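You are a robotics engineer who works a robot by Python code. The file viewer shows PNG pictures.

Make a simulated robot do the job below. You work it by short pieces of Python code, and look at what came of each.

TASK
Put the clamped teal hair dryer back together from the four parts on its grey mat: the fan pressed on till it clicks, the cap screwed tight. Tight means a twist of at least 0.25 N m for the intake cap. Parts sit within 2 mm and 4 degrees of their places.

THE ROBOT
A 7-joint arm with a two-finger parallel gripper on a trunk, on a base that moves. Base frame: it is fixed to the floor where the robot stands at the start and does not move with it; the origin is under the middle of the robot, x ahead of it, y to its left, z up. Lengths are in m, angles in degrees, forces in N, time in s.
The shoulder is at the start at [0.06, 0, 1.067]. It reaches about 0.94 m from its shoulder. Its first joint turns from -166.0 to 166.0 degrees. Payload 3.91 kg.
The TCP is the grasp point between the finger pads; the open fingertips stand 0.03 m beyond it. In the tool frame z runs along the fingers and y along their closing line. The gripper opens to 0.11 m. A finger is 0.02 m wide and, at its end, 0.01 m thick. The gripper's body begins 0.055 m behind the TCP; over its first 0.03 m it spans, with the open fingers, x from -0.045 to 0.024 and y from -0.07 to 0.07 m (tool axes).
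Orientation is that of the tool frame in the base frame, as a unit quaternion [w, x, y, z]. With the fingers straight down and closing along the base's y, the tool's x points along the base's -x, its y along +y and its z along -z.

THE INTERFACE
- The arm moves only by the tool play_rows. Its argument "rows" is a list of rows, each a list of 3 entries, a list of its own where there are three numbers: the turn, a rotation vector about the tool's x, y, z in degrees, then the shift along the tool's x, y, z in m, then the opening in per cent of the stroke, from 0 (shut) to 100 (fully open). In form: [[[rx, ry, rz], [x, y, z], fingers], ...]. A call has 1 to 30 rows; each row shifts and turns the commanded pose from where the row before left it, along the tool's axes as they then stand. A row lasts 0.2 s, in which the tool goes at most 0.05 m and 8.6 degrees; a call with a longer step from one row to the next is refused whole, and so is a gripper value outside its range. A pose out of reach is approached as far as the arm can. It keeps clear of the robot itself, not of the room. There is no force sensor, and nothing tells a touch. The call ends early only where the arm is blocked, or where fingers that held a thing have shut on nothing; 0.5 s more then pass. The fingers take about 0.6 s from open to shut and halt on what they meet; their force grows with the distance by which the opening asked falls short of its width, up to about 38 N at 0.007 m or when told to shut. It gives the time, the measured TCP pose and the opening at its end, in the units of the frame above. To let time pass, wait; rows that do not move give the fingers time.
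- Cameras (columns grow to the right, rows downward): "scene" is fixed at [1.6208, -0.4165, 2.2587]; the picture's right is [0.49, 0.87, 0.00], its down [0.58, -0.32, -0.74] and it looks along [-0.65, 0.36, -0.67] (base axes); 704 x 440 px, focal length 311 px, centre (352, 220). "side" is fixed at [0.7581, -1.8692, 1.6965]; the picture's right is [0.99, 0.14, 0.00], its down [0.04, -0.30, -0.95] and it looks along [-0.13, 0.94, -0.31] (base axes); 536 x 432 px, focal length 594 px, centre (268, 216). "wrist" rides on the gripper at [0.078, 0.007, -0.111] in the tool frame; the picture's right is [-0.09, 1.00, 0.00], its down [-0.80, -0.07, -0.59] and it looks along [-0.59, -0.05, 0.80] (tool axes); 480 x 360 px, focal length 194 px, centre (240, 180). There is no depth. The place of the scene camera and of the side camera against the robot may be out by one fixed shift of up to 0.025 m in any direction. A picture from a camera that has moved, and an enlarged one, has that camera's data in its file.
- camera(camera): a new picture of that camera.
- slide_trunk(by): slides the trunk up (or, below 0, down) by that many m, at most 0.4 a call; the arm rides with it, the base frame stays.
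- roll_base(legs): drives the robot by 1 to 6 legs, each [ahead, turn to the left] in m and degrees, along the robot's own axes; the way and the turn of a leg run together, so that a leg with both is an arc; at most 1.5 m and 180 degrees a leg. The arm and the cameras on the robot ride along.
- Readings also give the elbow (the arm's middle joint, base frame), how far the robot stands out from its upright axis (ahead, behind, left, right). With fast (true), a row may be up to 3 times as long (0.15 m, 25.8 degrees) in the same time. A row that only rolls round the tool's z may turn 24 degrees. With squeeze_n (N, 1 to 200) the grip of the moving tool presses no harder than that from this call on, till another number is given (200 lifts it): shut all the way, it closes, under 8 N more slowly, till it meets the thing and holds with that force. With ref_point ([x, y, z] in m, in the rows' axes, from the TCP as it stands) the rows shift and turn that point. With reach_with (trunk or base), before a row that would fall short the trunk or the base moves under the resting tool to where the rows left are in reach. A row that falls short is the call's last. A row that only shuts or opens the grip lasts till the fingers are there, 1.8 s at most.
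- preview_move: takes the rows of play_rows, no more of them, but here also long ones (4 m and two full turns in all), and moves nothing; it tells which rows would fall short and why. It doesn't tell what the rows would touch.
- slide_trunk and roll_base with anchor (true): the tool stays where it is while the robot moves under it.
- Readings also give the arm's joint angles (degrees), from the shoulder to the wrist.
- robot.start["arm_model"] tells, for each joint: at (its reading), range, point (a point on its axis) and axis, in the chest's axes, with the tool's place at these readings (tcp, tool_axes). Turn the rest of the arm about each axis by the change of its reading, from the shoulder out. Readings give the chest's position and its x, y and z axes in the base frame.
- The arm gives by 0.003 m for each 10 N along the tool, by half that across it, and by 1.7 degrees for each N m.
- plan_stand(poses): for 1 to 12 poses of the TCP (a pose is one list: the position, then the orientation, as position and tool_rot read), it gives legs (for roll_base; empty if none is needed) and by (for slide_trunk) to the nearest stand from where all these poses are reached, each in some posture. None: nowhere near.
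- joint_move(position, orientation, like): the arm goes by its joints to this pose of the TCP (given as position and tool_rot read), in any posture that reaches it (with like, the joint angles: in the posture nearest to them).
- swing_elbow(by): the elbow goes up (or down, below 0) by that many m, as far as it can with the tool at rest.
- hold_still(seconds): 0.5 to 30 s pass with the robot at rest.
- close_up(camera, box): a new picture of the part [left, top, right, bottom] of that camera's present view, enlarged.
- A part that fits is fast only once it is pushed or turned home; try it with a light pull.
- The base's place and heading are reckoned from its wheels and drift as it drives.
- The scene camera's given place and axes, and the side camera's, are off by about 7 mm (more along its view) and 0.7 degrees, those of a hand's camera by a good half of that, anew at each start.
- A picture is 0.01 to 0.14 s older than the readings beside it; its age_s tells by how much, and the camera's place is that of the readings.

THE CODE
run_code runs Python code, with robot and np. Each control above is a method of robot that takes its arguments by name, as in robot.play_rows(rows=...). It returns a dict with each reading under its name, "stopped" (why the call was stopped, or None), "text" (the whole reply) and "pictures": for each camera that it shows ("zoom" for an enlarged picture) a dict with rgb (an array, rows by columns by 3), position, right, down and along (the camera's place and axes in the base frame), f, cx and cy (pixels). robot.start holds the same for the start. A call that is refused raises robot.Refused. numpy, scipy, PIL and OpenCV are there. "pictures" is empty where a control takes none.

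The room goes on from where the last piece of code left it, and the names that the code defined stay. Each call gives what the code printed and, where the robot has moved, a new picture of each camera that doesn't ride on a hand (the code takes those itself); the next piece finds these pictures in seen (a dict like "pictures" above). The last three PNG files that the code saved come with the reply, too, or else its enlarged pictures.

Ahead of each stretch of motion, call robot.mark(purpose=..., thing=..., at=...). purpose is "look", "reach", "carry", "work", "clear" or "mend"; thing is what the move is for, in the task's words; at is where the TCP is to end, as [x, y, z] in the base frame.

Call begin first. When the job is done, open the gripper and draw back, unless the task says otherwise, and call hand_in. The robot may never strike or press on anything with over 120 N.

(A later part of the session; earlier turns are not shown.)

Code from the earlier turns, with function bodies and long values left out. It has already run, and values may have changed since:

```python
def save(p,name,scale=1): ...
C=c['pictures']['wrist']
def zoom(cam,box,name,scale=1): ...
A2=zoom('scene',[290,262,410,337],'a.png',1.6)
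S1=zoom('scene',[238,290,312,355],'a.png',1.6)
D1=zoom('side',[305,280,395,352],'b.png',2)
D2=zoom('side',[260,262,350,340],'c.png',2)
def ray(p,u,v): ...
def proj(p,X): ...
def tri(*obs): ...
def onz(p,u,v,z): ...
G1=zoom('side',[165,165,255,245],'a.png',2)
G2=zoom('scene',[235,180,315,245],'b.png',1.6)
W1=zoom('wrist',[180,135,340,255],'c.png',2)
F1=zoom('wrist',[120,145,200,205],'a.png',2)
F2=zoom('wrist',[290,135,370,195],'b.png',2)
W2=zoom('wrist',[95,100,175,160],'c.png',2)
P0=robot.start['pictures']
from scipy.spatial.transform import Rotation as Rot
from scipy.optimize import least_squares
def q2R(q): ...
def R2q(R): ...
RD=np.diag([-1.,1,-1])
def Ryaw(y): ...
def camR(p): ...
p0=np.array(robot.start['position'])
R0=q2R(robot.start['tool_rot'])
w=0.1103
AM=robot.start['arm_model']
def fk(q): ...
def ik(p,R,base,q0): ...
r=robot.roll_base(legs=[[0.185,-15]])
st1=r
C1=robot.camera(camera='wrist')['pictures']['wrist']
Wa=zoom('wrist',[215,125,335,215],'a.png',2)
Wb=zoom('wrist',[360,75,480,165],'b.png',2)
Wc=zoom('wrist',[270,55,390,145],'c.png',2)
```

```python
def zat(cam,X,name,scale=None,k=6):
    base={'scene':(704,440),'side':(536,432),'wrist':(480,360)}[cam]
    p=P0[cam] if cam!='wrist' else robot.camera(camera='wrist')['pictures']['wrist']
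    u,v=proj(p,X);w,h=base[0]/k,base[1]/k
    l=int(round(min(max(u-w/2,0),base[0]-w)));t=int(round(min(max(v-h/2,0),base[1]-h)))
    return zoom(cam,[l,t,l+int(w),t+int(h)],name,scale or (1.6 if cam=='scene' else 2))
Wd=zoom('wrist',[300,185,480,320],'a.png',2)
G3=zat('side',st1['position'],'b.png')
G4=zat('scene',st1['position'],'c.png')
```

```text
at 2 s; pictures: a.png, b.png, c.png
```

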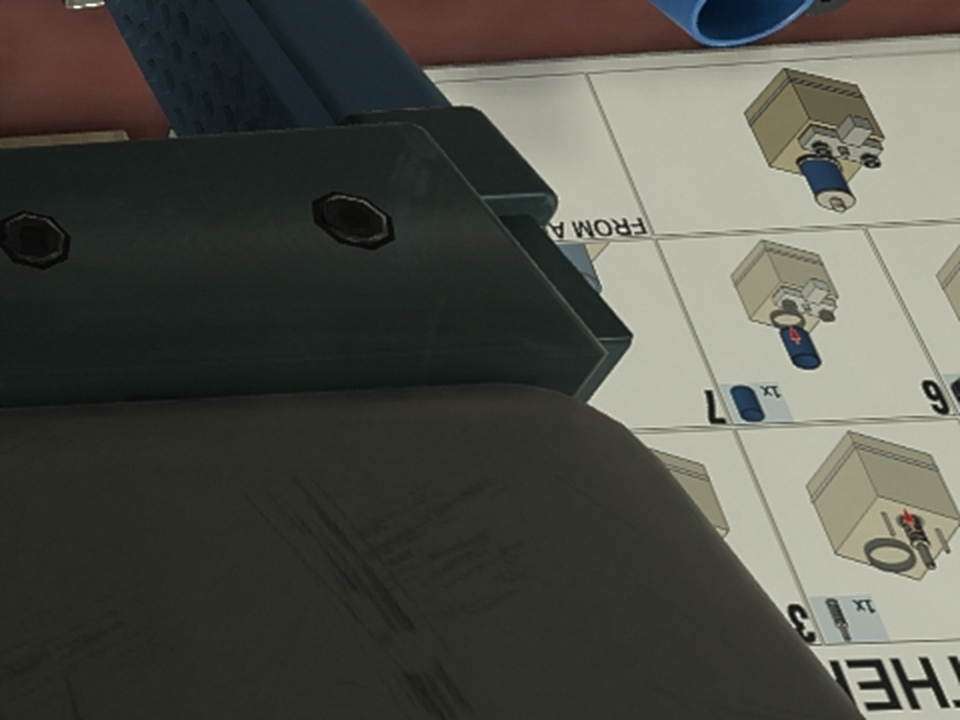

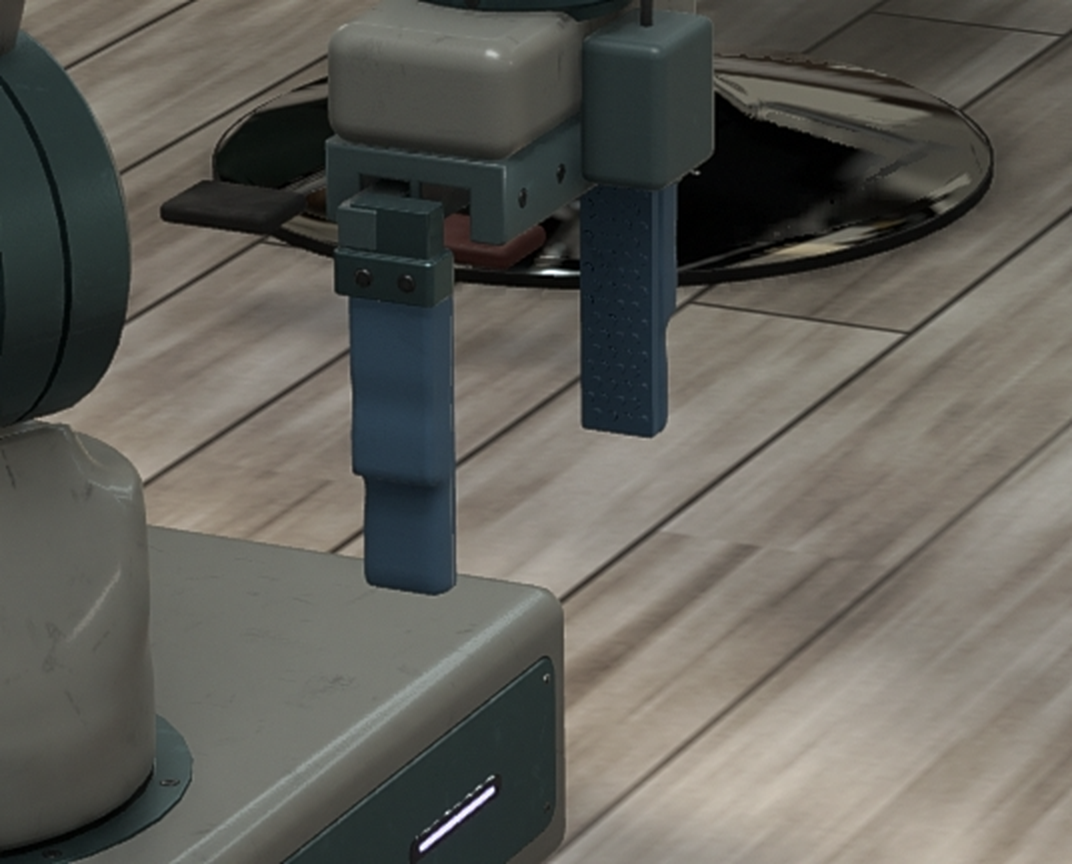

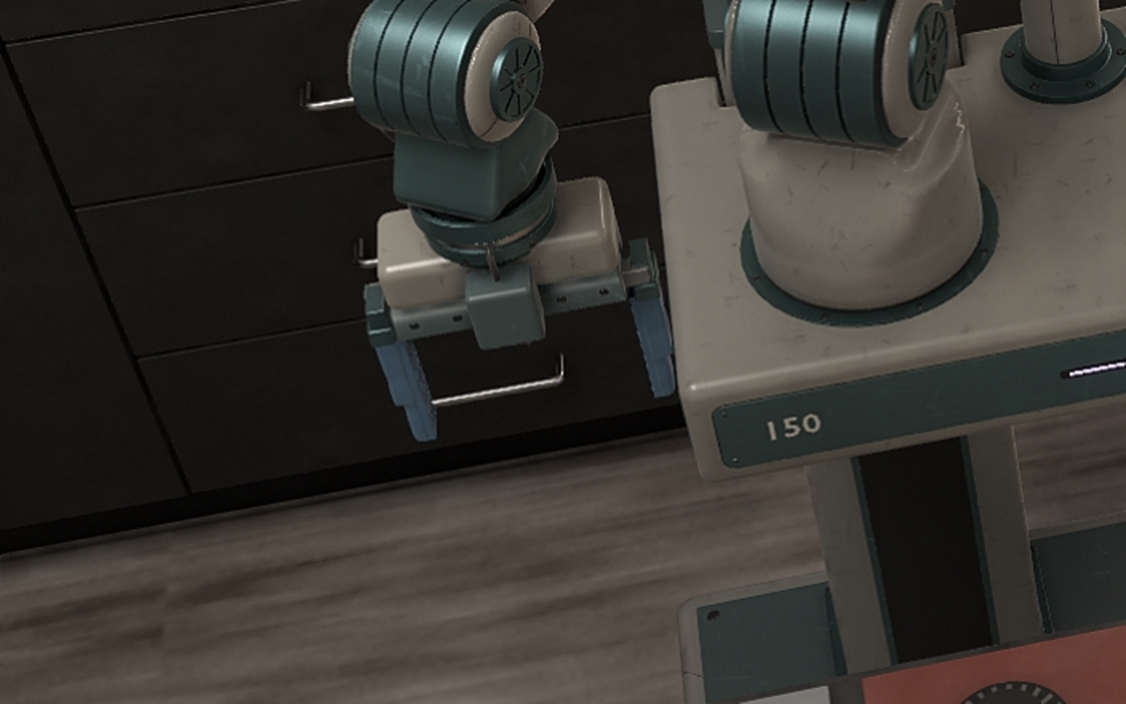

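```python
p1=np.array(st1['position']);R1=q2R(st1['tool_rot'])
print('mount',R1.T@(C1['position']-p1), R1.T@camR(C1))
print({a:b for a,b in C1.items() if a!='rgb'});print({a:b for a,b in Wd.items() if a!='rgb'})
Rt0=np.array(AM['tool_axes']).T
MR=Rt0.T@camR(C); U,_,V=np.linalg.svd(MR);MR=U@V
MP=np.array([0.0757,0.0067,-0.1131])
def toolpose(p):
    R=camR(p)@MR.T; return np.array(p['position'])-R@MP,R
print(toolpose(C1))
ST={0:toolpose(C),1:toolpose(C1)}; WID={0:0.110,1:0.110}
OBS=[]  # cam, station, pic, name, u, v, sigma
def add(cam,st,p,sc,sig=0.6,**kw):
    for k,(u,v) in kw.items(): OBS.append((cam,st,p,k,u/sc,v/sc,sig))
add('scene',None,S1,1.6,filt=(609,137),rim=(481,293),bolt2=(679,470),greyR=(110,31))
add('scene',None,A2,1.6,cap=(186,213),peg=(425,206),fan=(619,218),nut=(589,126),oh=(519,390),oh1=(500,339),redR=(44,173),greyL=(7,181))
add('side',None,D2,2,filt=(299,747),cap=(324,390),peg=(571,238),fan=(798,126),nut=(563,123),oh=(989,312),oh1=(876,297))
add('side',None,D1,2,rim=(410,194),bolt1=(139,782))
add('wrist',0,W1,2,filt=(181,332),peg=(858,389),greyL=(395,84),redR=(444,92),bolt1=(57,504))
add('wrist',0,W2,2,greyR=(162,325))
add('wrist',1,Wa,2,filt=(347,148),bolt1=(200,495),bolt2=(412,621))
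add('wrist',1,Wb,2,peg=(384,367),fan=(742,480),nut=(888,145),oh1=(306,646))
add('wrist',1,Wc,2,greyL=(192,153),redR=(276,144))
add('wrist',1,Wc,2,sig=2,cap=(594,463))
add('wrist',0,F1,2,sig=1,Ln=(608,109),Lf=(689,345));add('wrist',0,F2,2,sig=1,Rn=(246,89),Rf=(212,342))
add('side',0,G1,2,sig=1,Rn=(523,611),Rf=(587,613));add('side',1,G3,2,sig=1,Rn=(582,430),Rf=(652,437))
add('scene',0,G2,1.6,sig=1.5,Lf=(448,594),Rf=(662,515));add('scene',1,G4,1.6,sig=1.5,Lf=(437,439),Rf=(654,397))
from scipy.sparse import lil_matrix
TIP={'Ln':(1,-1),'Lf':(-1,-1),'Rn':(1,1),'Rf':(-1,1)}
CAL={}
def fix(cam,p,st=None,cal=None):
    c=cal or CAL;o=dict(p)
    if cam=='wrist':
        t,R=stpose(st,c) if st is not None else toolpose(p)
        pos=t+R@(MP+c['wrist'][:3]);M=R@MR@Rot.from_rotvec(c['wrist'][3:]).as_matrix()
    else:
        pos=p['position']+c['shift']+c[cam][:3];M=camR(p)@Rot.from_rotvec(c[cam][3:]).as_matrix()
    o.update(position=pos,right=M[:,0],down=M[:,1],along=M[:,2]);return o
def stpose(st,c):
    t,R=ST[st];d=c.get(('st',st),np.zeros(6));return t+d[:3],Rot.from_rotvec(d[3:]).as_matrix()@R
def BA(show=True):
    global CAL,COV
    dg=np.radians(1)
    pri={'shift':(np.zeros(3),np.full(3,.013)),'scene':(np.zeros(6),np.r_[[.006]*3,[.5*dg]*3]),'side':(np.zeros(6),np.r_[[.006]*3,[.5*dg]*3]),
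         'wrist':(np.zeros(6),np.r_[[.003]*3,[.3*dg]*3]),'tip':(np.array([.01,0,.03]),np.array([.001,.0005,.002])),'zt':(np.array([.81]),np.array([1.]))}
    for s in ST: pri[('st',s)]=(np.zeros(6),np.r_[.004,.004,.0003,.03*dg,.03*dg,.5*dg] if s==0 else np.r_[[.0003]*3,[.04*dg]*3])
    names=sorted({o[3] for o in OBS if o[3] not in TIP})
    for n in names:
        pri[n]=(CAL[n] if n in CAL else tri(*[(o[2],o[4],o[5]) for o in OBS if o[3]==n])[0],np.ones(3))
    keys=list(pri);idx=np.cumsum([0]+[len(pri[k][0]) for k in keys])
    x0=np.concatenate([pri[k][0] for k in keys]);sg=np.concatenate([pri[k][1] for k in keys])
    def un(x): return {k:x[idx[i]:idx[i+1]] for i,k in enumerate(keys)}
    def res(x):
        c=un(x);out=[];cache={}
        for cam,st,p,n,u,v,s in OBS:
            if id(p) not in cache: cache[id(p)]=fix(cam,p,st,c)
            if n in TIP:
                t,R=stpose(st,c);X=t+R@np.array([TIP[n][0]*c['tip'][0],TIP[n][1]*(WID[st]/2+c['tip'][1]),c['tip'][2]])
            else: X=c[n]
            out+=list((proj(cache[id(p)],X)-(u,v))/s)
        for n in ('greyL','greyR','redR'): out.append((c[n][2]-c['zt'][0])/.0003)
        return np.r_[out,(x-x0)/sg]
    s=least_squares(res,x0,x_scale=np.minimum(sg,.01),loss='soft_l1',f_scale=2)
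    CAL=un(s.x);COV=un(np.sqrt(np.diag(np.linalg.inv(s.jac.T@s.jac))))
    if show:
        for k in keys: print(k,CAL[k],'+-',COV[k])
        rr=s.fun[:2*len(OBS)].reshape(-1,2);print('rms',np.sqrt((rr**2).mean()))
        for o,e in zip(OBS,rr):
            if np.abs(e).max()>2: print(o[0],o[1],o[3],e)
BA()
```

```text
mount [ 0.0773  0.0068 -0.1116] [[-0.0885 -0.8011 -0.592 ]
 [ 0.9961 -0.0727 -0.0507]
 [-0.0024 -0.5942  0.8043]]
{'position': array([ 0.3949, -0.257 ,  1.2332]), 'right': array([0.3385, 0.941 , 0.0005]), 'down': array([ 0.7565, -0.2724,  0.5945]), 'along': array([ 0.5595, -0.2009, -0.8041]), 'f': 193.8, 'cx': 240.0, 'cy': 180.0, 'age_s': 0.025}
{'position': array([ 0.3949, -0.257 ,  1.2332]), 'right': array([0.3385, 0.941 , 0.0005]), 'down': array([ 0.7565, -0.2724,  0.5945]), 'along': array([ 0.5595, -0.2009, -0.8041]), 'f': 516.9, 'cx': -160.0, 'cy': -13.3, 'age_s': 0.025}
(array([ 0.4665, -0.2828,  1.1202]), array([[-0.967 ,  0.2547,  0.0011],
       [ 0.2547,  0.967 ,  0.    ],
       [-0.001 ,  0.0003, -1.    ]]))
shift [ 0.0009  0.0059 -0.0164] +- [0.0063 0.0067 0.0069]
scene [-0.0068  0.0068 -0.0064  0.0084  0.0006  0.0094] +- [0.0058 0.0059 0.0056 0.0033 0.0028 0.0024]
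side [ 0.0071 -0.0051  0.0028  0.0027 -0.0029 -0.0053] +- [0.0055 0.006  0.005  0.0023 0.002  0.0029]
wrist [ 0.0041 -0.0002  0.0031  0.0024  0.0009  0.0049] +- [0.0006 0.0004 0.002  0.0029 0.0023 0.0011]
tip [0.0096 0.0005 0.0283] +- [0.0001 0.0003 0.0019]
zt [0.8046] +- [0.0026]
('st', 0) [-0.0005  0.0008 -0.0001  0.0001  0.      0.0017] +- [0.0008 0.0009 0.0003 0.0005 0.0005 0.0019]
('st', 1) [ 0.     -0.      0.0001 -0.     -0.     -0.0002] +- [0.0003 0.0003 0.0003 0.0007 0.0007 0.0007]
bolt1 [ 0.6976 -0.3659  0.8189] +- [0.0015 0.001  0.0026]
bolt2 [ 0.7779 -0.3141  0.8192] +- [0.0017 0.001  0.0028]
cap [ 0.5791 -0.098   0.8346] +- [0.001  0.0013 0.0025]
fan [0.7097 0.1211 0.8351] +- [0.0016 0.0022 0.0027]
filt [ 0.5931 -0.2824  0.8164] +- [0.0011 0.0008 0.0026]
greyL [ 0.4815 -0.1756  0.8046] +- [0.0009 0.0009 0.0026]
greyR [ 0.3982 -0.4816  0.8046] +- [0.0012 0.0012 0.0026]
nut [0.6315 0.1451 0.8208] +- [0.0013 0.0023 0.0027]
oh [0.7739 0.0191 0.8198] +- [0.0018 0.0018 0.0028]
oh1 [0.7388 0.0261 0.8195] +- [0.0016 0.0018 0.0027]
peg [0.6431 0.0269 0.8325] +- [0.0013 0.0017 0.0026]
redR [ 0.4867 -0.1557  0.8046] +- [0.0009 0.001  0.0026]
rim [ 0.7555 -0.3686  0.9783] +- [0.0016 0.0011 0.0023]
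rms 0.42838395332431456
at 2 s; pictures: none, as the robot has not moved
```

```python
MP=np.array([0.078,0.007,-0.111])
ST={0:(p0,toolpose(C)[1]),1:(p1,toolpose(C1)[1])}
BA(False)
for k in ['wrist','tip','zt','fan','rim','peg','filt','cap']: print(k,CAL[k],COV[k])
CMD={'p':p1.copy(),'R':Ryaw(-14.755),'g':100.0}
LAST=st1
def mkrows(poses):
    p,R=CMD['p'],CMD['R'];rows=[]
    for pn,Rn,g in poses:
        rows.append([[float(a) for a in np.degrees(Rot.from_matrix(R.T@Rn).as_rotvec())],[float(a) for a in R.T@(pn-p)],float(g)]);p,R=pn,Rn
    return rows
def play(poses,**kw):
    global LAST
    r=robot.play_rows(rows=mkrows(poses),**kw)
    CMD.update(p=np.array(poses[-1][0]),R=poses[-1][1],g=poses[-1][2]);LAST=r
    print('t',r['t'],'stopped',r['stopped'],'pos',r['position'],'err mm',((np.array(r['position'])-CMD['p'])*1000).round(2),
      'rot err',np.degrees(Rot.from_matrix(q2R(r['tool_rot'])@CMD['R'].T).as_rotvec()).round(2),'w',r['width'],'q',r['joint angles'],'trunk',r['trunk travel left (down, up)'])
    return r
def bez(P,t):
    P=[np.array(a,float) for a in P]
    while len(P)>1: P=[a+(b-a)*t for a,b in zip(P,P[1:])]
    return P[0]
def path(ctrl,R=None,g=None,n=None,step=0.04,start=None,rspan=(0,0.9),gspan=(0,0.7)):
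    ps,Rs,gs=start or (CMD['p'],CMD['R'],CMD['g'])
    R=Rs if R is None else R; g=gs if g is None else g
    T=np.linspace(0,1,400);Q=np.array([bez([ps]+list(ctrl),t) for t in T]);L=np.r_[0,np.cumsum(np.linalg.norm(np.diff(Q,axis=0),axis=1))]
    rv=Rot.from_matrix(R@Rs.T).as_rotvec()
    if n is None: n=max(int(np.ceil(L[-1]/step))+3,int(np.ceil(np.degrees(np.linalg.norm(rv))/8/(rspan[1]-rspan[0]))))
    k=np.arange(n);v=np.minimum(1,np.minimum((k+1)/3,(n-k)/4));s=np.cumsum(v)/v.sum()
    out=[]
    for i in range(n):
        p=np.array([np.interp(s[i]*L[-1],L,Q[:,j]) for j in range(3)]) if L[-1]>1e-9 else Q[-1]
        f=(i+1)/n
        a=np.clip((f-rspan[0])/(rspan[1]-rspan[0]),0,1);b=np.clip((f-gspan[0])/(gspan[1]-gspan[0]),0,1)
        out.append((p,Rot.from_rotvec(rv*a).as_matrix()@Rs,gs+(g-gs)*b))
    return out
f=CAL['fan'];tgt=np.array([f[0],f[1],f[2]+0.0285+0.02])
ps=path([[f[0]-0.02,f[1]-0.03,1.06],tgt],R=Ryaw(0),g=32)
print(len(ps),robot.preview_move(rows=mkrows(ps))['text'])
robot.mark(purpose='reach',thing='fan',at=[float(f[0]),float(f[1]),0.851])
r=play(ps);print(r['pictures'].keys())
C2=robot.camera(camera='wrist')['pictures']['wrist'];save(C2,'a.png',2)
ST[2]=(np.array(r['position']),toolpose(C2)[1]);WID[2]=r['width'];print(toolpose(C2))
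W2a=zoom('wrist',[185,105,305,195],'b.png',2)
G5=zat('side',f+[0,0,0.03],'c.png')
```

```text
wrist [ 0.0023 -0.0003  0.0018 -0.0009 -0.0003  0.0048] [0.0006 0.0004 0.0018 0.0028 0.0023 0.0011]
tip [0.0096 0.0005 0.0289] [0.0001 0.0003 0.0018]
zt [0.8049] [0.0025]
fan [0.7121 0.12   0.8356] [0.0015 0.0022 0.0026]
rim [ 0.7573 -0.3697  0.9798] [0.0016 0.0011 0.0022]
peg [0.6454 0.0258 0.8329] [0.0013 0.0017 0.0025]
filt [ 0.5953 -0.2837  0.8171] [0.0011 0.0008 0.0024]
cap [ 0.5814 -0.0991  0.835 ] [0.001  0.0013 0.0024]
17 every row is in reach
t 5.6 stopped None pos [0.7125, 0.1198, 0.8839] err mm [ 0.38 -0.16 -0.21] rot err [0.11 0.   0.11] w 0.035 q [-20.1, 38.2, 17.3, 106.4, -17.4, 37.8, 32.8] trunk [-0.512, 0.098]
dict_keys([])
(array([0.7138, 0.1194, 0.884 ]), array([[-1.    , -0.0007,  0.0035],
       [-0.0007,  1.    ,  0.0011],
       [-0.0035,  0.0011, -1.    ]]))
at 6 s; pictures: scene, side, a.png, b.png, c.png
```

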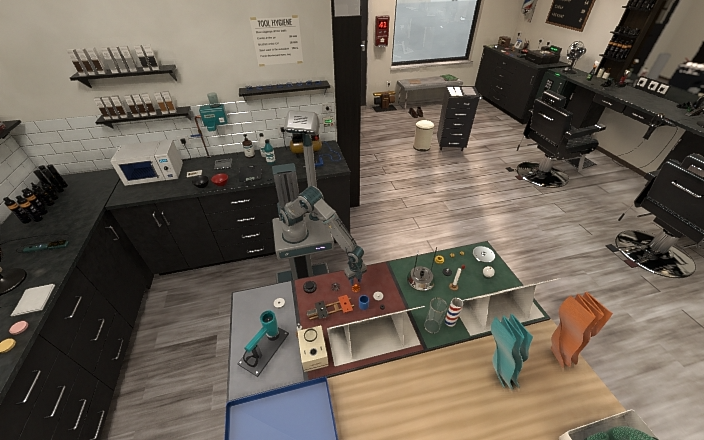

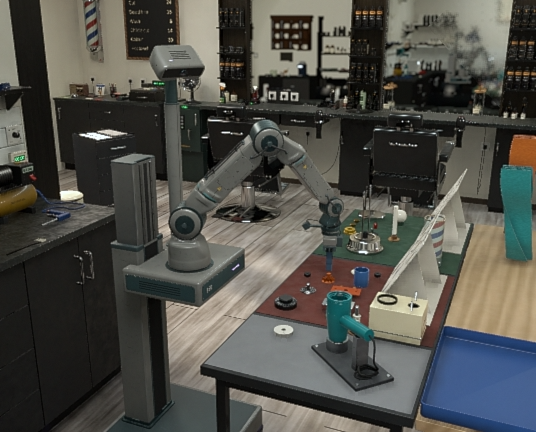

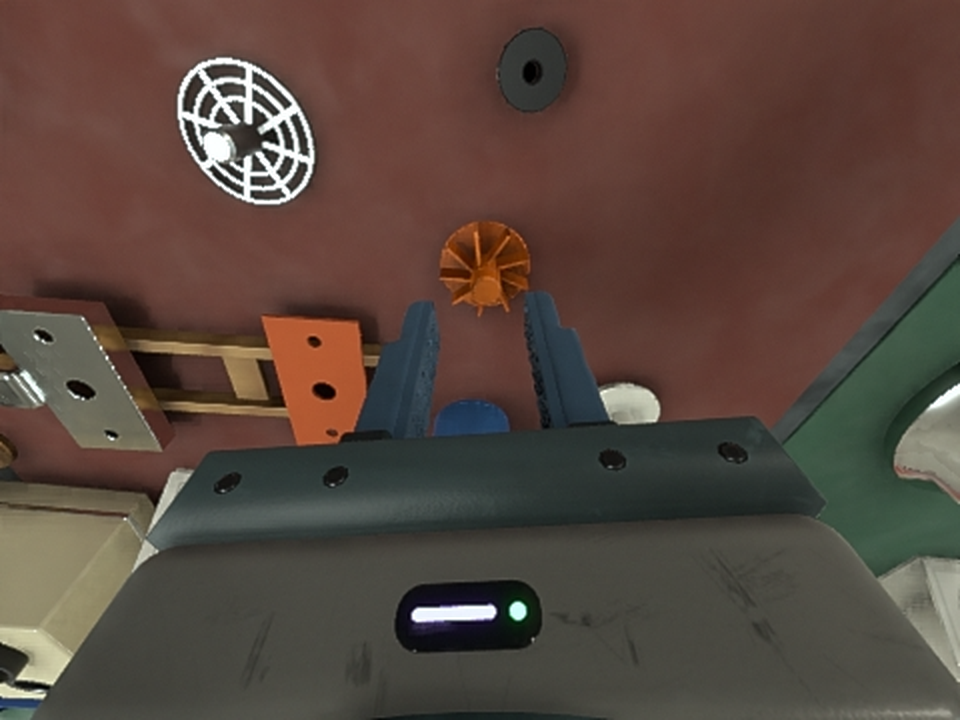

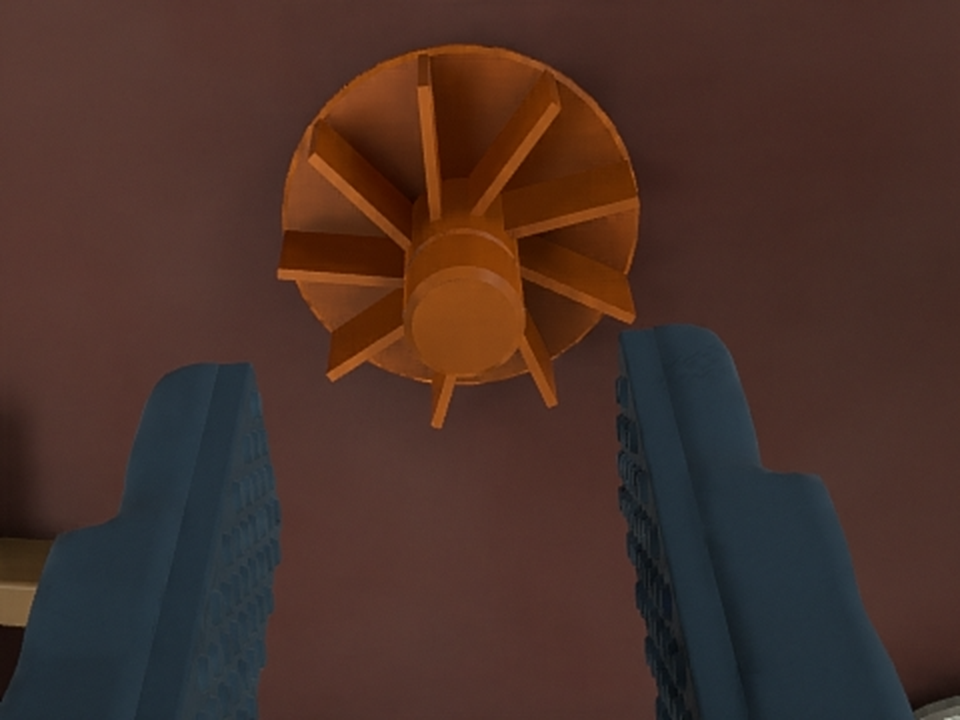

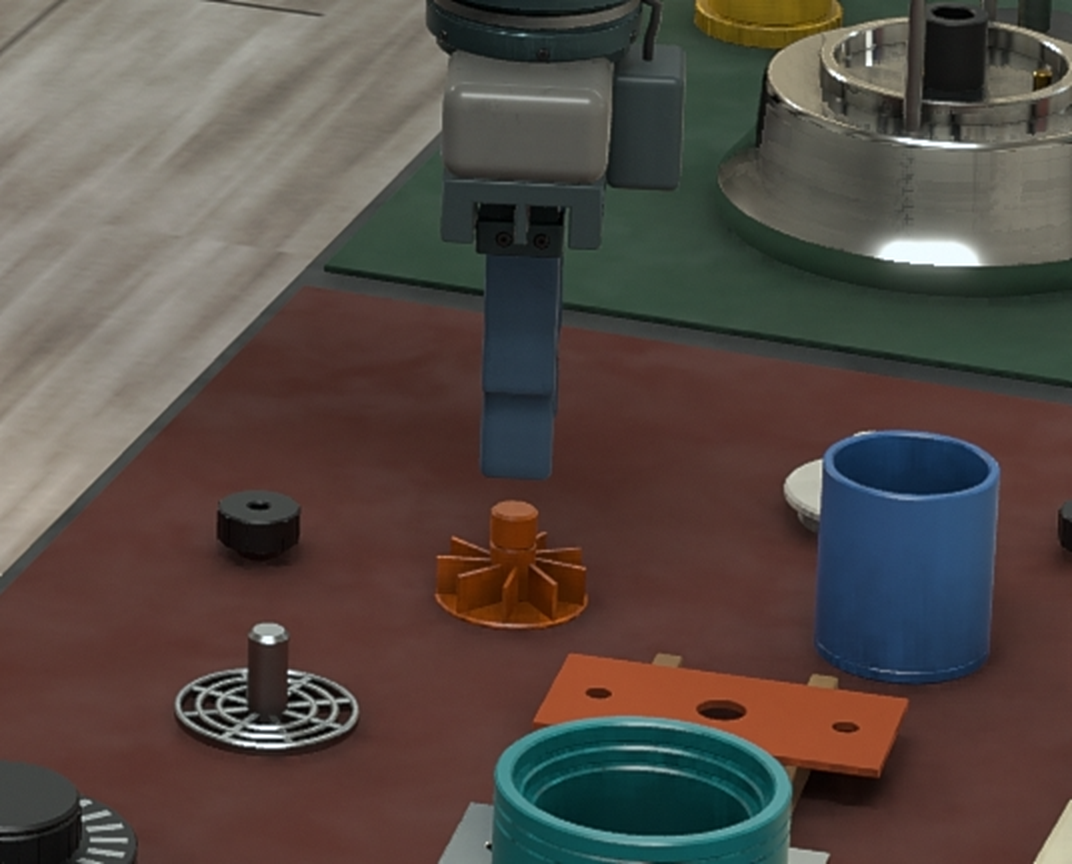

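```python
W2b=zoom('wrist',[65,20,185,110],'a.png',2)
W2c=zoom('wrist',[206,0,326,90],'b.png',2)
W2d=zoom('wrist',[100,140,220,230],'c.png',2)
```

```text
at 6 s; pictures: a.png, b.png, c.png
```

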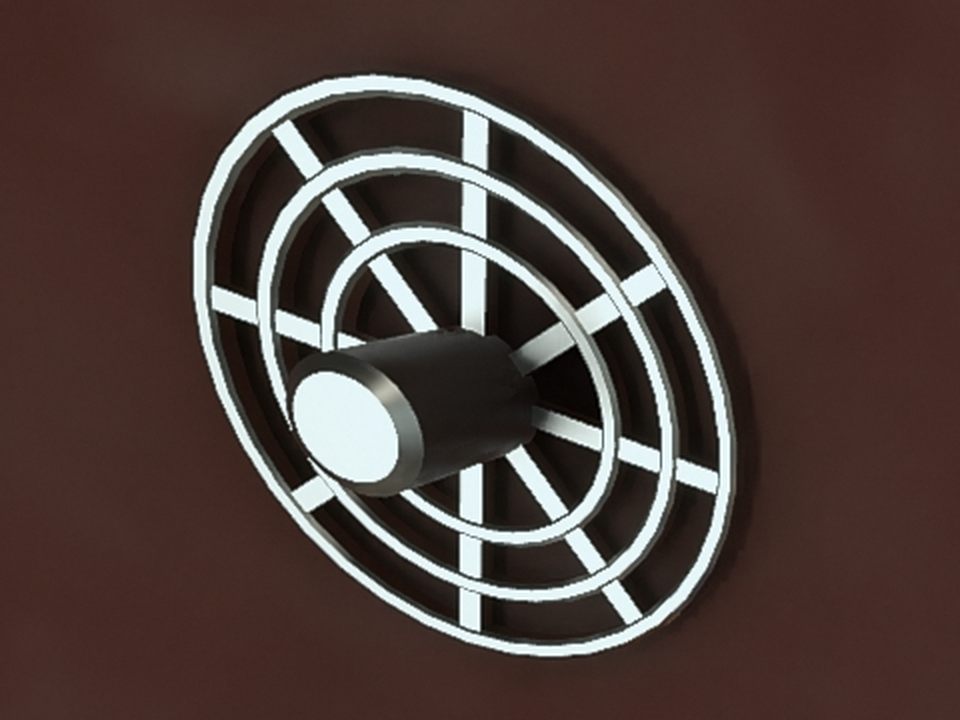

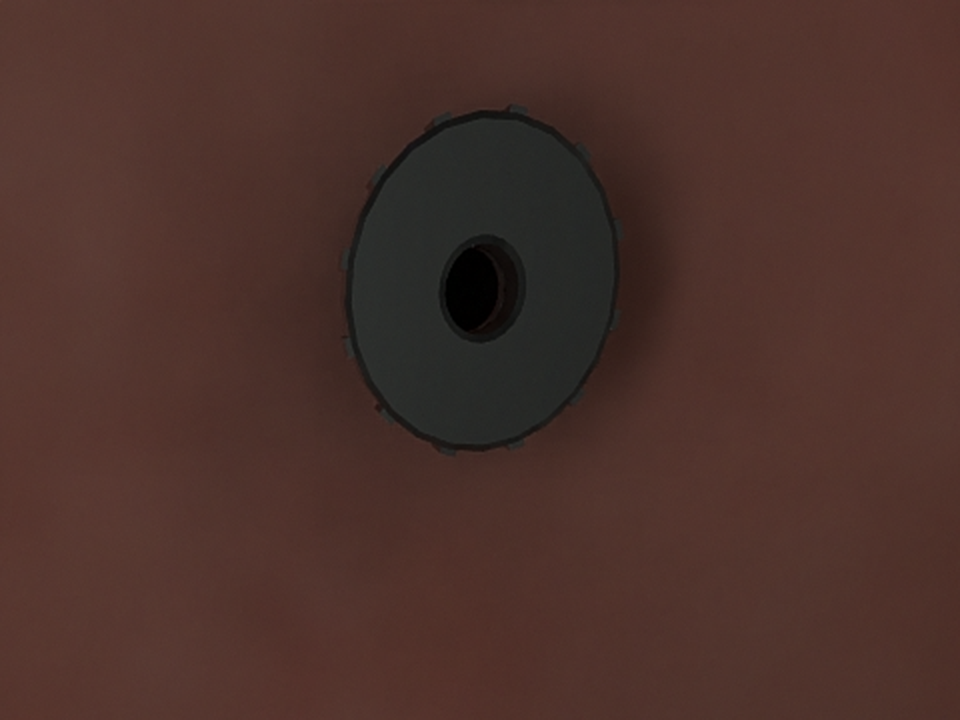

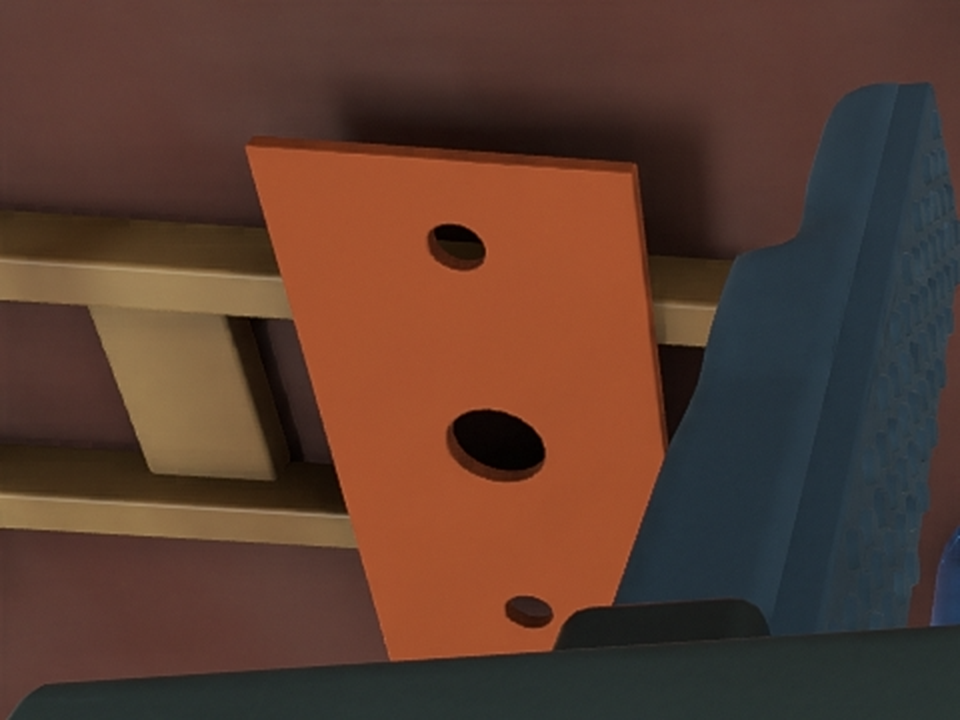

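```python
G6=zat('scene',f+[0,0,0.03],'a.png')
S2=zoom('scene',[252,307,286,329],'b.png',1.6)
D3=zoom('side',[322,285,358,314],'c.png',2)
```

```text
at 6 s; pictures: a.png, b.png, c.png
```

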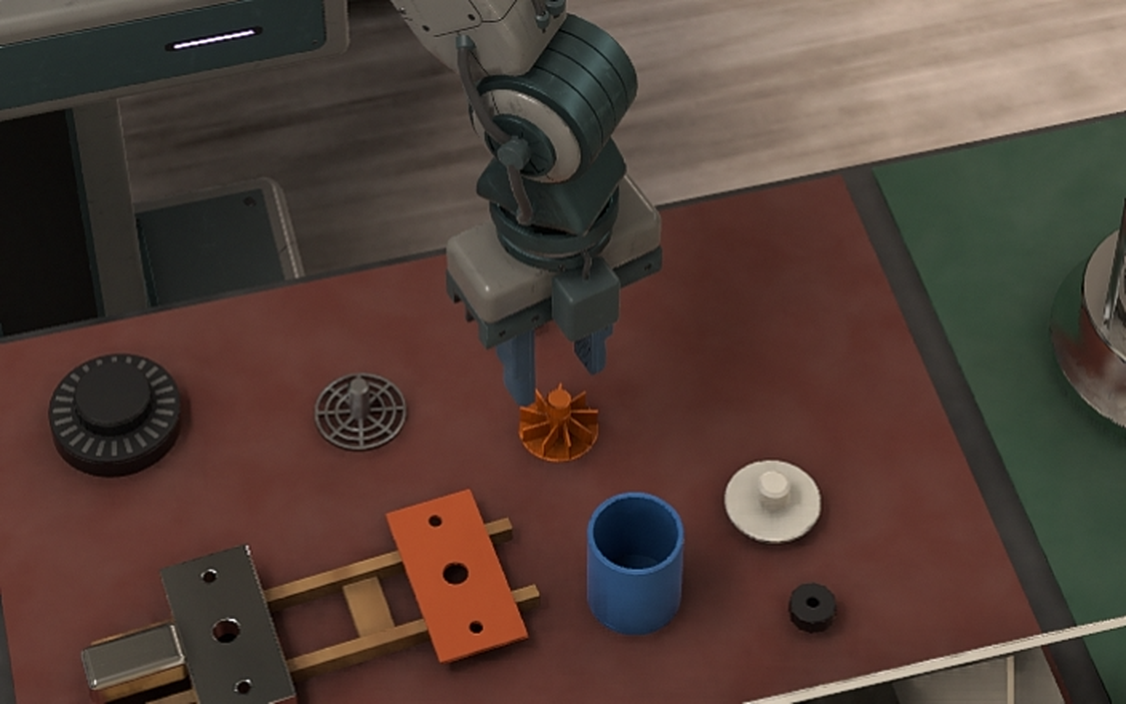

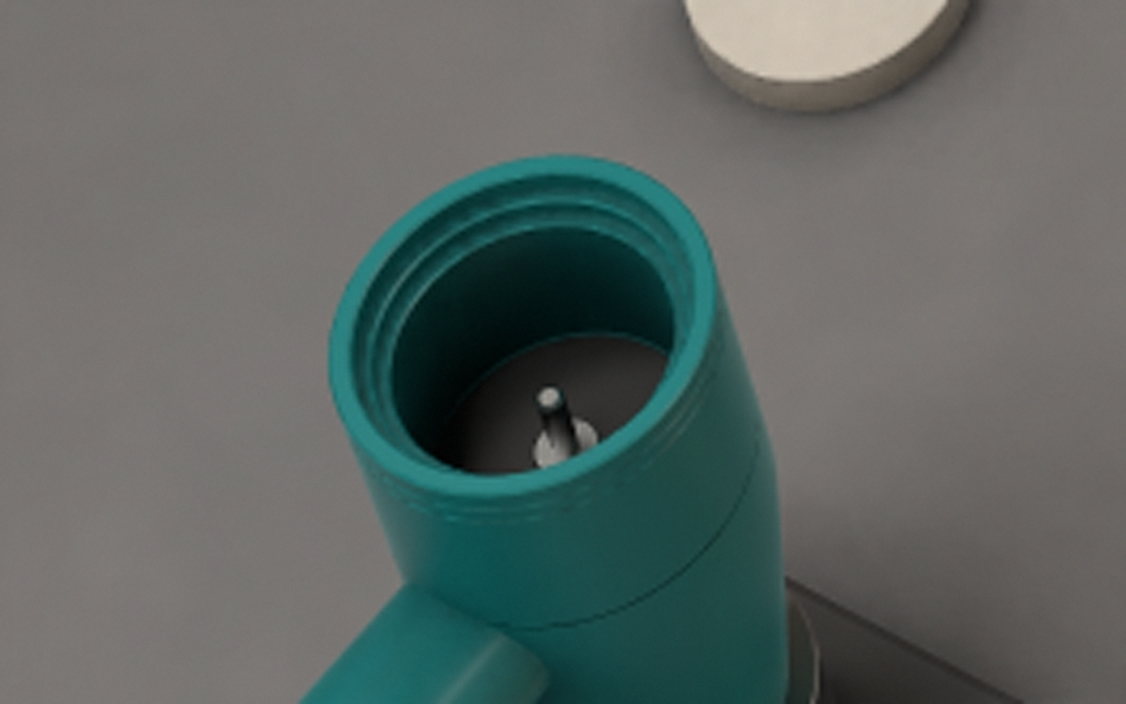

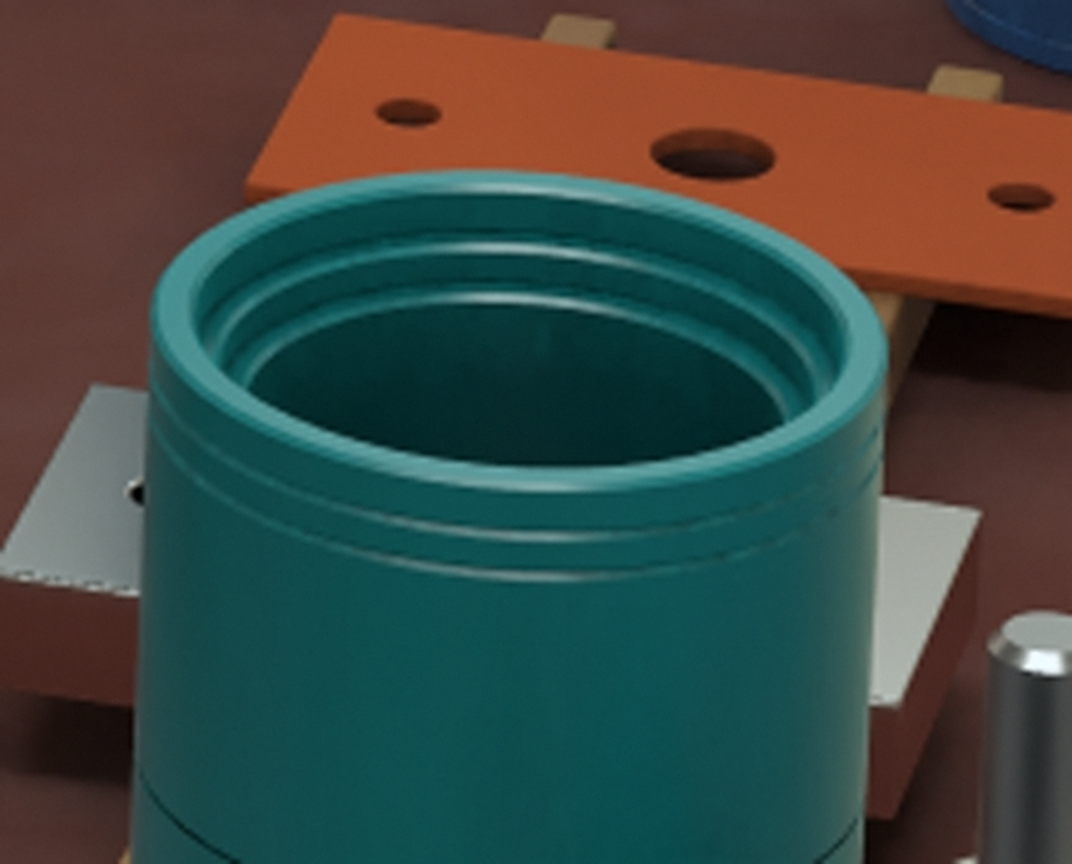

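```python
def station(i,r,Cw):
    R=Rot.from_matrix([q2R(r['tool_rot']),toolpose(Cw)[1],CMD['R']]).mean().as_matrix()
    ST[i]=(np.array(r['position']),R);WID[i]=r['width']
station(2,LAST,C2)
add('wrist',2,W2a,2,fan=(468,325.5));add('wrist',2,W2a,2,sig=1,Ln=(251,362),Rn=(619,332))
add('wrist',2,W2b,2,peg=(345.5,427));add('wrist',2,W2c,2,nut=(482.5,289));add('wrist',2,W2d,2,oh1=(457,247),oh=(496,445))
add('scene',None,S2,1.6,sig=2,rim=(525,324));add('side',None,D3,2,sig=2,rim=(520,325))
BA()
def atz(p,u,v,c):
    o,d=ray(p,u,v);t=((c[:2]-o[:2])@d[:2])/(d[:2]@d[:2]);X=o+d*t;return X-c
def onr(p,u,v,c,rad,far=True):
    o,d=ray(p,u,v);e=o[:2]-c[:2];a=d[:2]@d[:2];b=e@d[:2];t=(-b+(1 if far else -1)*np.sqrt(b*b-a*(e@e-rad**2)))/a;return o+d*t-c
rim=CAL['rim'];s2=fix('scene',S2);d3=fix('side',D3)
print('shaft top',atz(s2,549/1.6,397/1.6,rim),'boss',atz(s2,565/1.6,447/1.6,rim))
print('floor',onr(s2,560/1.6,336/1.6,rim,0.025))
print('ledge1',onr(s2,510/1.6,207/1.6,rim,0.028),onr(d3,520/2,246/2,rim,0.028),'ledge2',onr(s2,510/1.6,232/1.6,rim,0.025),onr(d3,520/2,298/2,rim,0.025))
for u,v in [(150,318),(889,345),(196,318),(845,335)]: print(np.linalg.norm(onz(d3,u/2,v/2,rim[2])-rim))
print('shaft w',np.linalg.norm(onz(s2,537/1.6,405/1.6,rim[2]-.032)-onz(s2,566/1.6,398/1.6,rim[2]-.032)))
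wa=fix('wrist',W2a,2);t,R=stpose(2,CAL)
for u,v in [(619,332),(655,328),(715,335),(738,375),(762,467),(822,478),(855,590),(915,715),(160,380),(135,440),(120,515),(58,537),(5,700)]:
    o,d=ray(wa,u/2,v/2);o=R.T@(o-t);d=R.T@d;X=o+d*(0.009-o[0])/d[0];print((u,v),'thick',round(abs(X[1])-0.0175,4),'from tip',round(CAL['tip'][2]-X[2],4))
f=CAL['fan']
print('blade top',onr(wa,425/2,86/2,f,0.022,False),'disc',onr(wa,450/2,47/2,f,0.0225,False),'groove',onr(wa,464/2,231/2,f,0.007,False))
print('disc r',[np.linalg.norm((onz(wa,u/2,v/2,f[2]-0.029)-f)[:2]) for u,v in [(282,222),(639,200),(450,44),(470,384)]])
```

```text
shift [ 0.0049  0.0033 -0.0112] +- [0.0052 0.0058 0.0055]
scene [-0.0045  0.0094 -0.0057  0.0076  0.      0.0105] +- [0.0049 0.006  0.0049 0.0028 0.0023 0.0015]
side [ 0.0058 -0.0081  0.0031  0.0007 -0.0031 -0.0041] +- [0.0049 0.0058 0.0048 0.0018 0.0014 0.0017]
wrist [ 0.0022 -0.0002  0.0011  0.0027 -0.0009  0.0037] +- [0.0004 0.0002 0.0017 0.0018 0.0012 0.001 ]
tip [0.0097 0.0008 0.0293] +- [0.0001 0.0002 0.0017]
zt [0.8031] +- [0.0019]
('st', 0) [ 0.0001  0.0008  0.0001  0.0001 -0.0001  0.001 ] +- [0.0006 0.0007 0.0003 0.0005 0.0005 0.0018]
('st', 1) [-0.0001  0.     -0.0002 -0.0002  0.0003  0.    ] +- [0.0003 0.0003 0.0003 0.0007 0.0007 0.0006]
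('st', 2) [ 0.0001 -0.      0.0001 -0.     -0.      0.    ] +- [0.0003 0.0003 0.0003 0.0007 0.0007 0.0007]
bolt1 [ 0.6994 -0.3674  0.8178] +- [0.0007 0.0006 0.0019]
bolt2 [ 0.7804 -0.3154  0.8178] +- [0.0007 0.0006 0.0019]
cap [ 0.5806 -0.0981  0.8329] +- [0.0005 0.0006 0.0018]
fan [0.712  0.1228 0.8324] +- [0.0005 0.0003 0.0018]
filt [ 0.5946 -0.2835  0.815 ] +- [0.0006 0.0005 0.0018]
greyL [ 0.4825 -0.1761  0.803 ] +- [0.0005 0.0005 0.0019]
greyR [ 0.3987 -0.4836  0.8031] +- [0.0009 0.0008 0.0019]
nut [0.6332 0.146  0.8186] +- [0.0004 0.0004 0.0019]
oh [0.7761 0.0199 0.8173] +- [0.0005 0.0004 0.0018]
oh1 [0.7408 0.0264 0.8174] +- [0.0005 0.0004 0.0018]
peg [0.6448 0.0274 0.8305] +- [0.0004 0.0003 0.0018]
redR [ 0.4877 -0.1561  0.803 ] +- [0.0005 0.0005 0.0019]
rim [ 0.7578 -0.3696  0.9779] +- [0.0007 0.0008 0.0019]
rms 0.480921590236237
scene None redR [-2.0983  0.2806]
shaft top [ 0.      0.0002 -0.0236] boss [-0.     -0.     -0.0403]
floor [-0.0242  0.0064 -0.0432]
ledge1 [-0.0274  0.0056 -0.0042] [-0.0006  0.028  -0.0048] ledge2 [-0.0247  0.0041 -0.0073] [-0.0003  0.025  -0.0088]
0.034178796800695584
0.03388023108254157
0.029918214739435456
0.02994013316453902
shaft w 0.005162389057354494
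(619, 332) thick 0.0009 from tip -0.0012
(655, 328) thick 0.0045 from tip -0.0014
(715, 335) thick 0.0101 from tip 0.0011
(738, 375) thick 0.0111 from tip 0.0096
(762, 467) thick 0.0105 from tip 0.026
(822, 478) thick 0.0151 from tip 0.0285
(855, 590) thick 0.0144 from tip 0.0444
(915, 715) thick 0.0153 from tip 0.059
(160, 380) thick 0.0101 from tip 0.0009
(135, 440) thick 0.0108 from tip 0.0126
(120, 515) thick 0.01 from tip 0.0256
(58, 537) thick 0.015 from tip 0.0284
(5, 700) thick 0.0146 from tip 0.0502
blade top [-0.0218 -0.0028 -0.0181] disc [-0.0225  0.0002 -0.0296] groove [-0.007   0.0003 -0.0105]
disc r [np.float64(0.023458360511135617), np.float64(0.02269900895604895), np.float64(0.023044654602933843), np.float64(0.02322355275241407)]
at 6 s; pictures: none, as the robot has not moved
```

```python
TL=float(CAL['tip'][2])
tgt=np.array([0.7119,0.1229,f[2]-0.015+TL])
robot.mark(purpose='reach',thing='fan',at=tgt.tolist())
ps=path([tgt+[0,0,0.025],tgt],g=26,n=5)
ps+=[(tgt,Ryaw(0),26),(tgt,Ryaw(0),0)]
r=play(ps)
C3=robot.camera(camera='wrist')['pictures']['wrist'];station(3,r,C3)
W3a=zoom('wrist',[195,120,291,192],'a.png',2)
G7=zat('side',f+[0,0,0.03],'b.png')
```

```text
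t 7.5 stopped None pos [0.7128, 0.1232, 0.8476] err mm [0.9  0.3  0.92] rot err [0.11 0.   0.11] w 0.0127 q [-21.9, 42.3, 15.4, 106.4, -18.8, 33.5, 34.3] trunk [-0.512, 0.098]
at 8 s; pictures: scene, side, a.png, b.png
```

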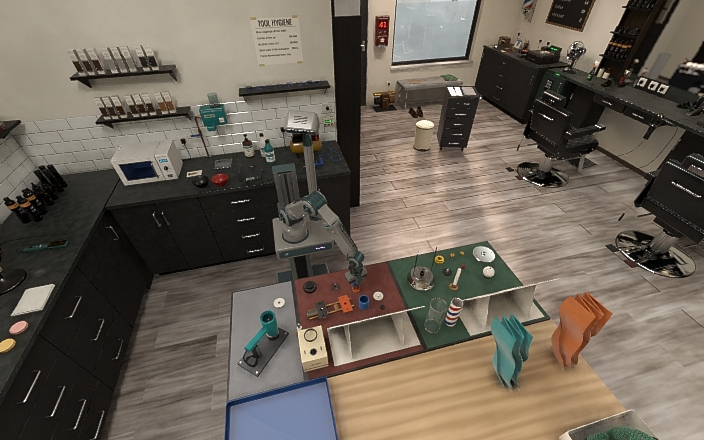

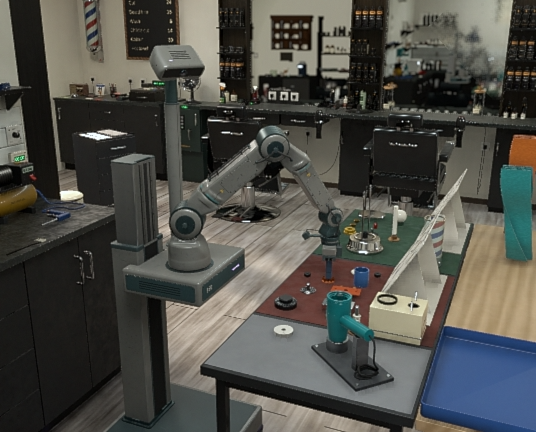

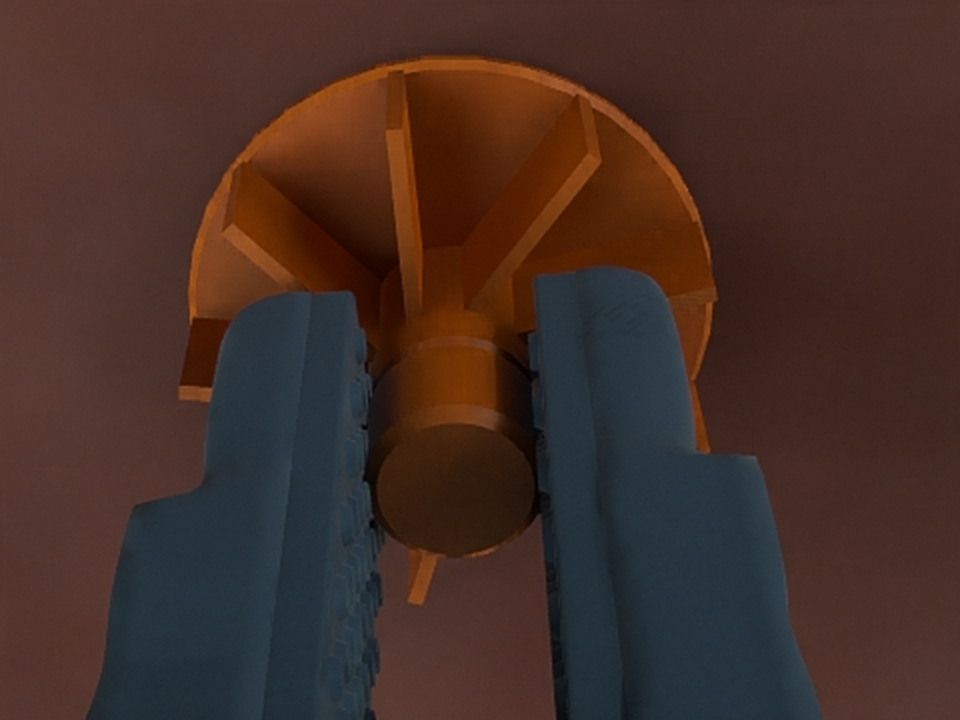

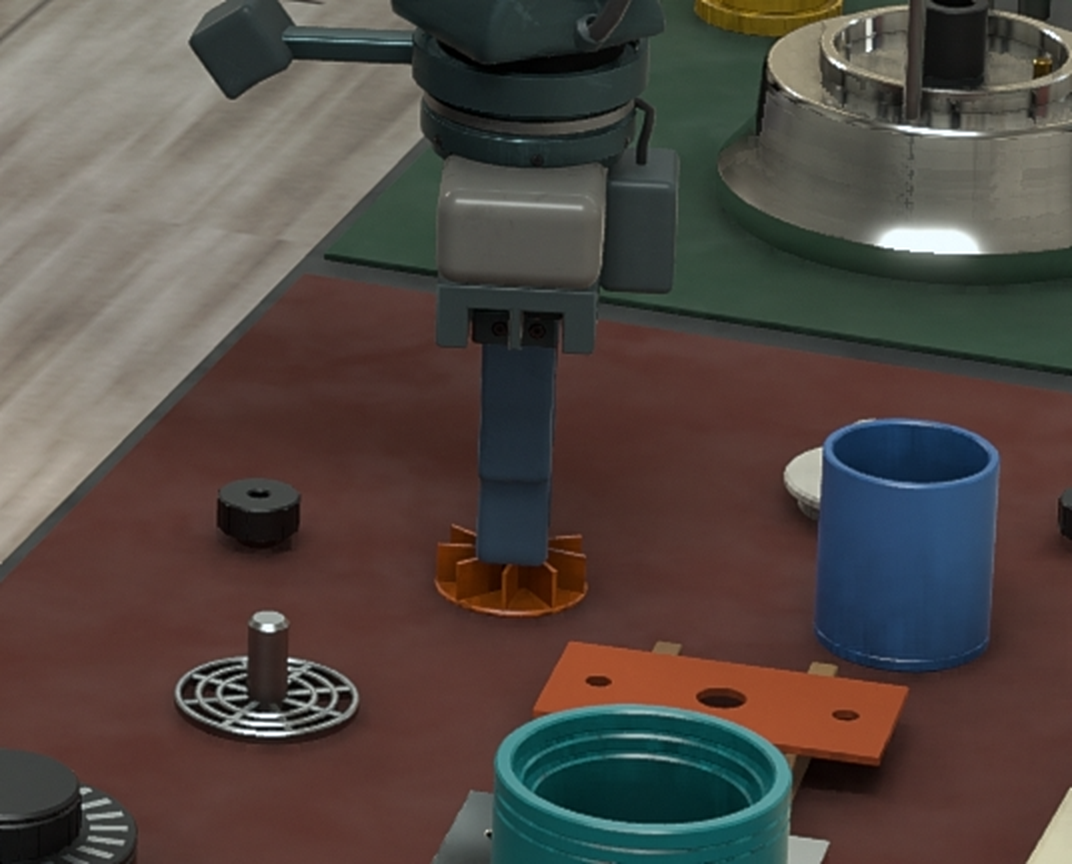

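```python
rim=CAL['rim'].copy()
robot.mark(purpose='carry',thing='fan',at=[float(rim[0]),float(rim[1]),0.985])
tgt=np.array([rim[0],rim[1],1.075])
ps=path([CMD['p']+[0,0,0.23],[0.745,-0.22,1.10],tgt])
print(len(ps),robot.preview_move(rows=mkrows(ps))['text'])
r=play(ps)
C4=robot.camera(camera='wrist')['pictures']['wrist'];station(4,r,C4)
save(C4,'a.png',2)
W4a=zoom('wrist',[180,92,308,188],'b.png',2)
G8=zat('side',rim+[0,0,0.04],'c.png')
```

```text
19 every row is in reach
t 11.8 stopped None pos [0.7569, -0.3713, 1.0743] err mm [-0.87 -1.66 -0.7 ] rot err [0.11 0.   0.11] w 0.0127 q [26.2, 39.3, 14.6, 67.5, -9.4, 74.3, -27.1] trunk [-0.512, 0.098]
at 12 s; pictures: scene, side, a.png, b.png, c.png
```

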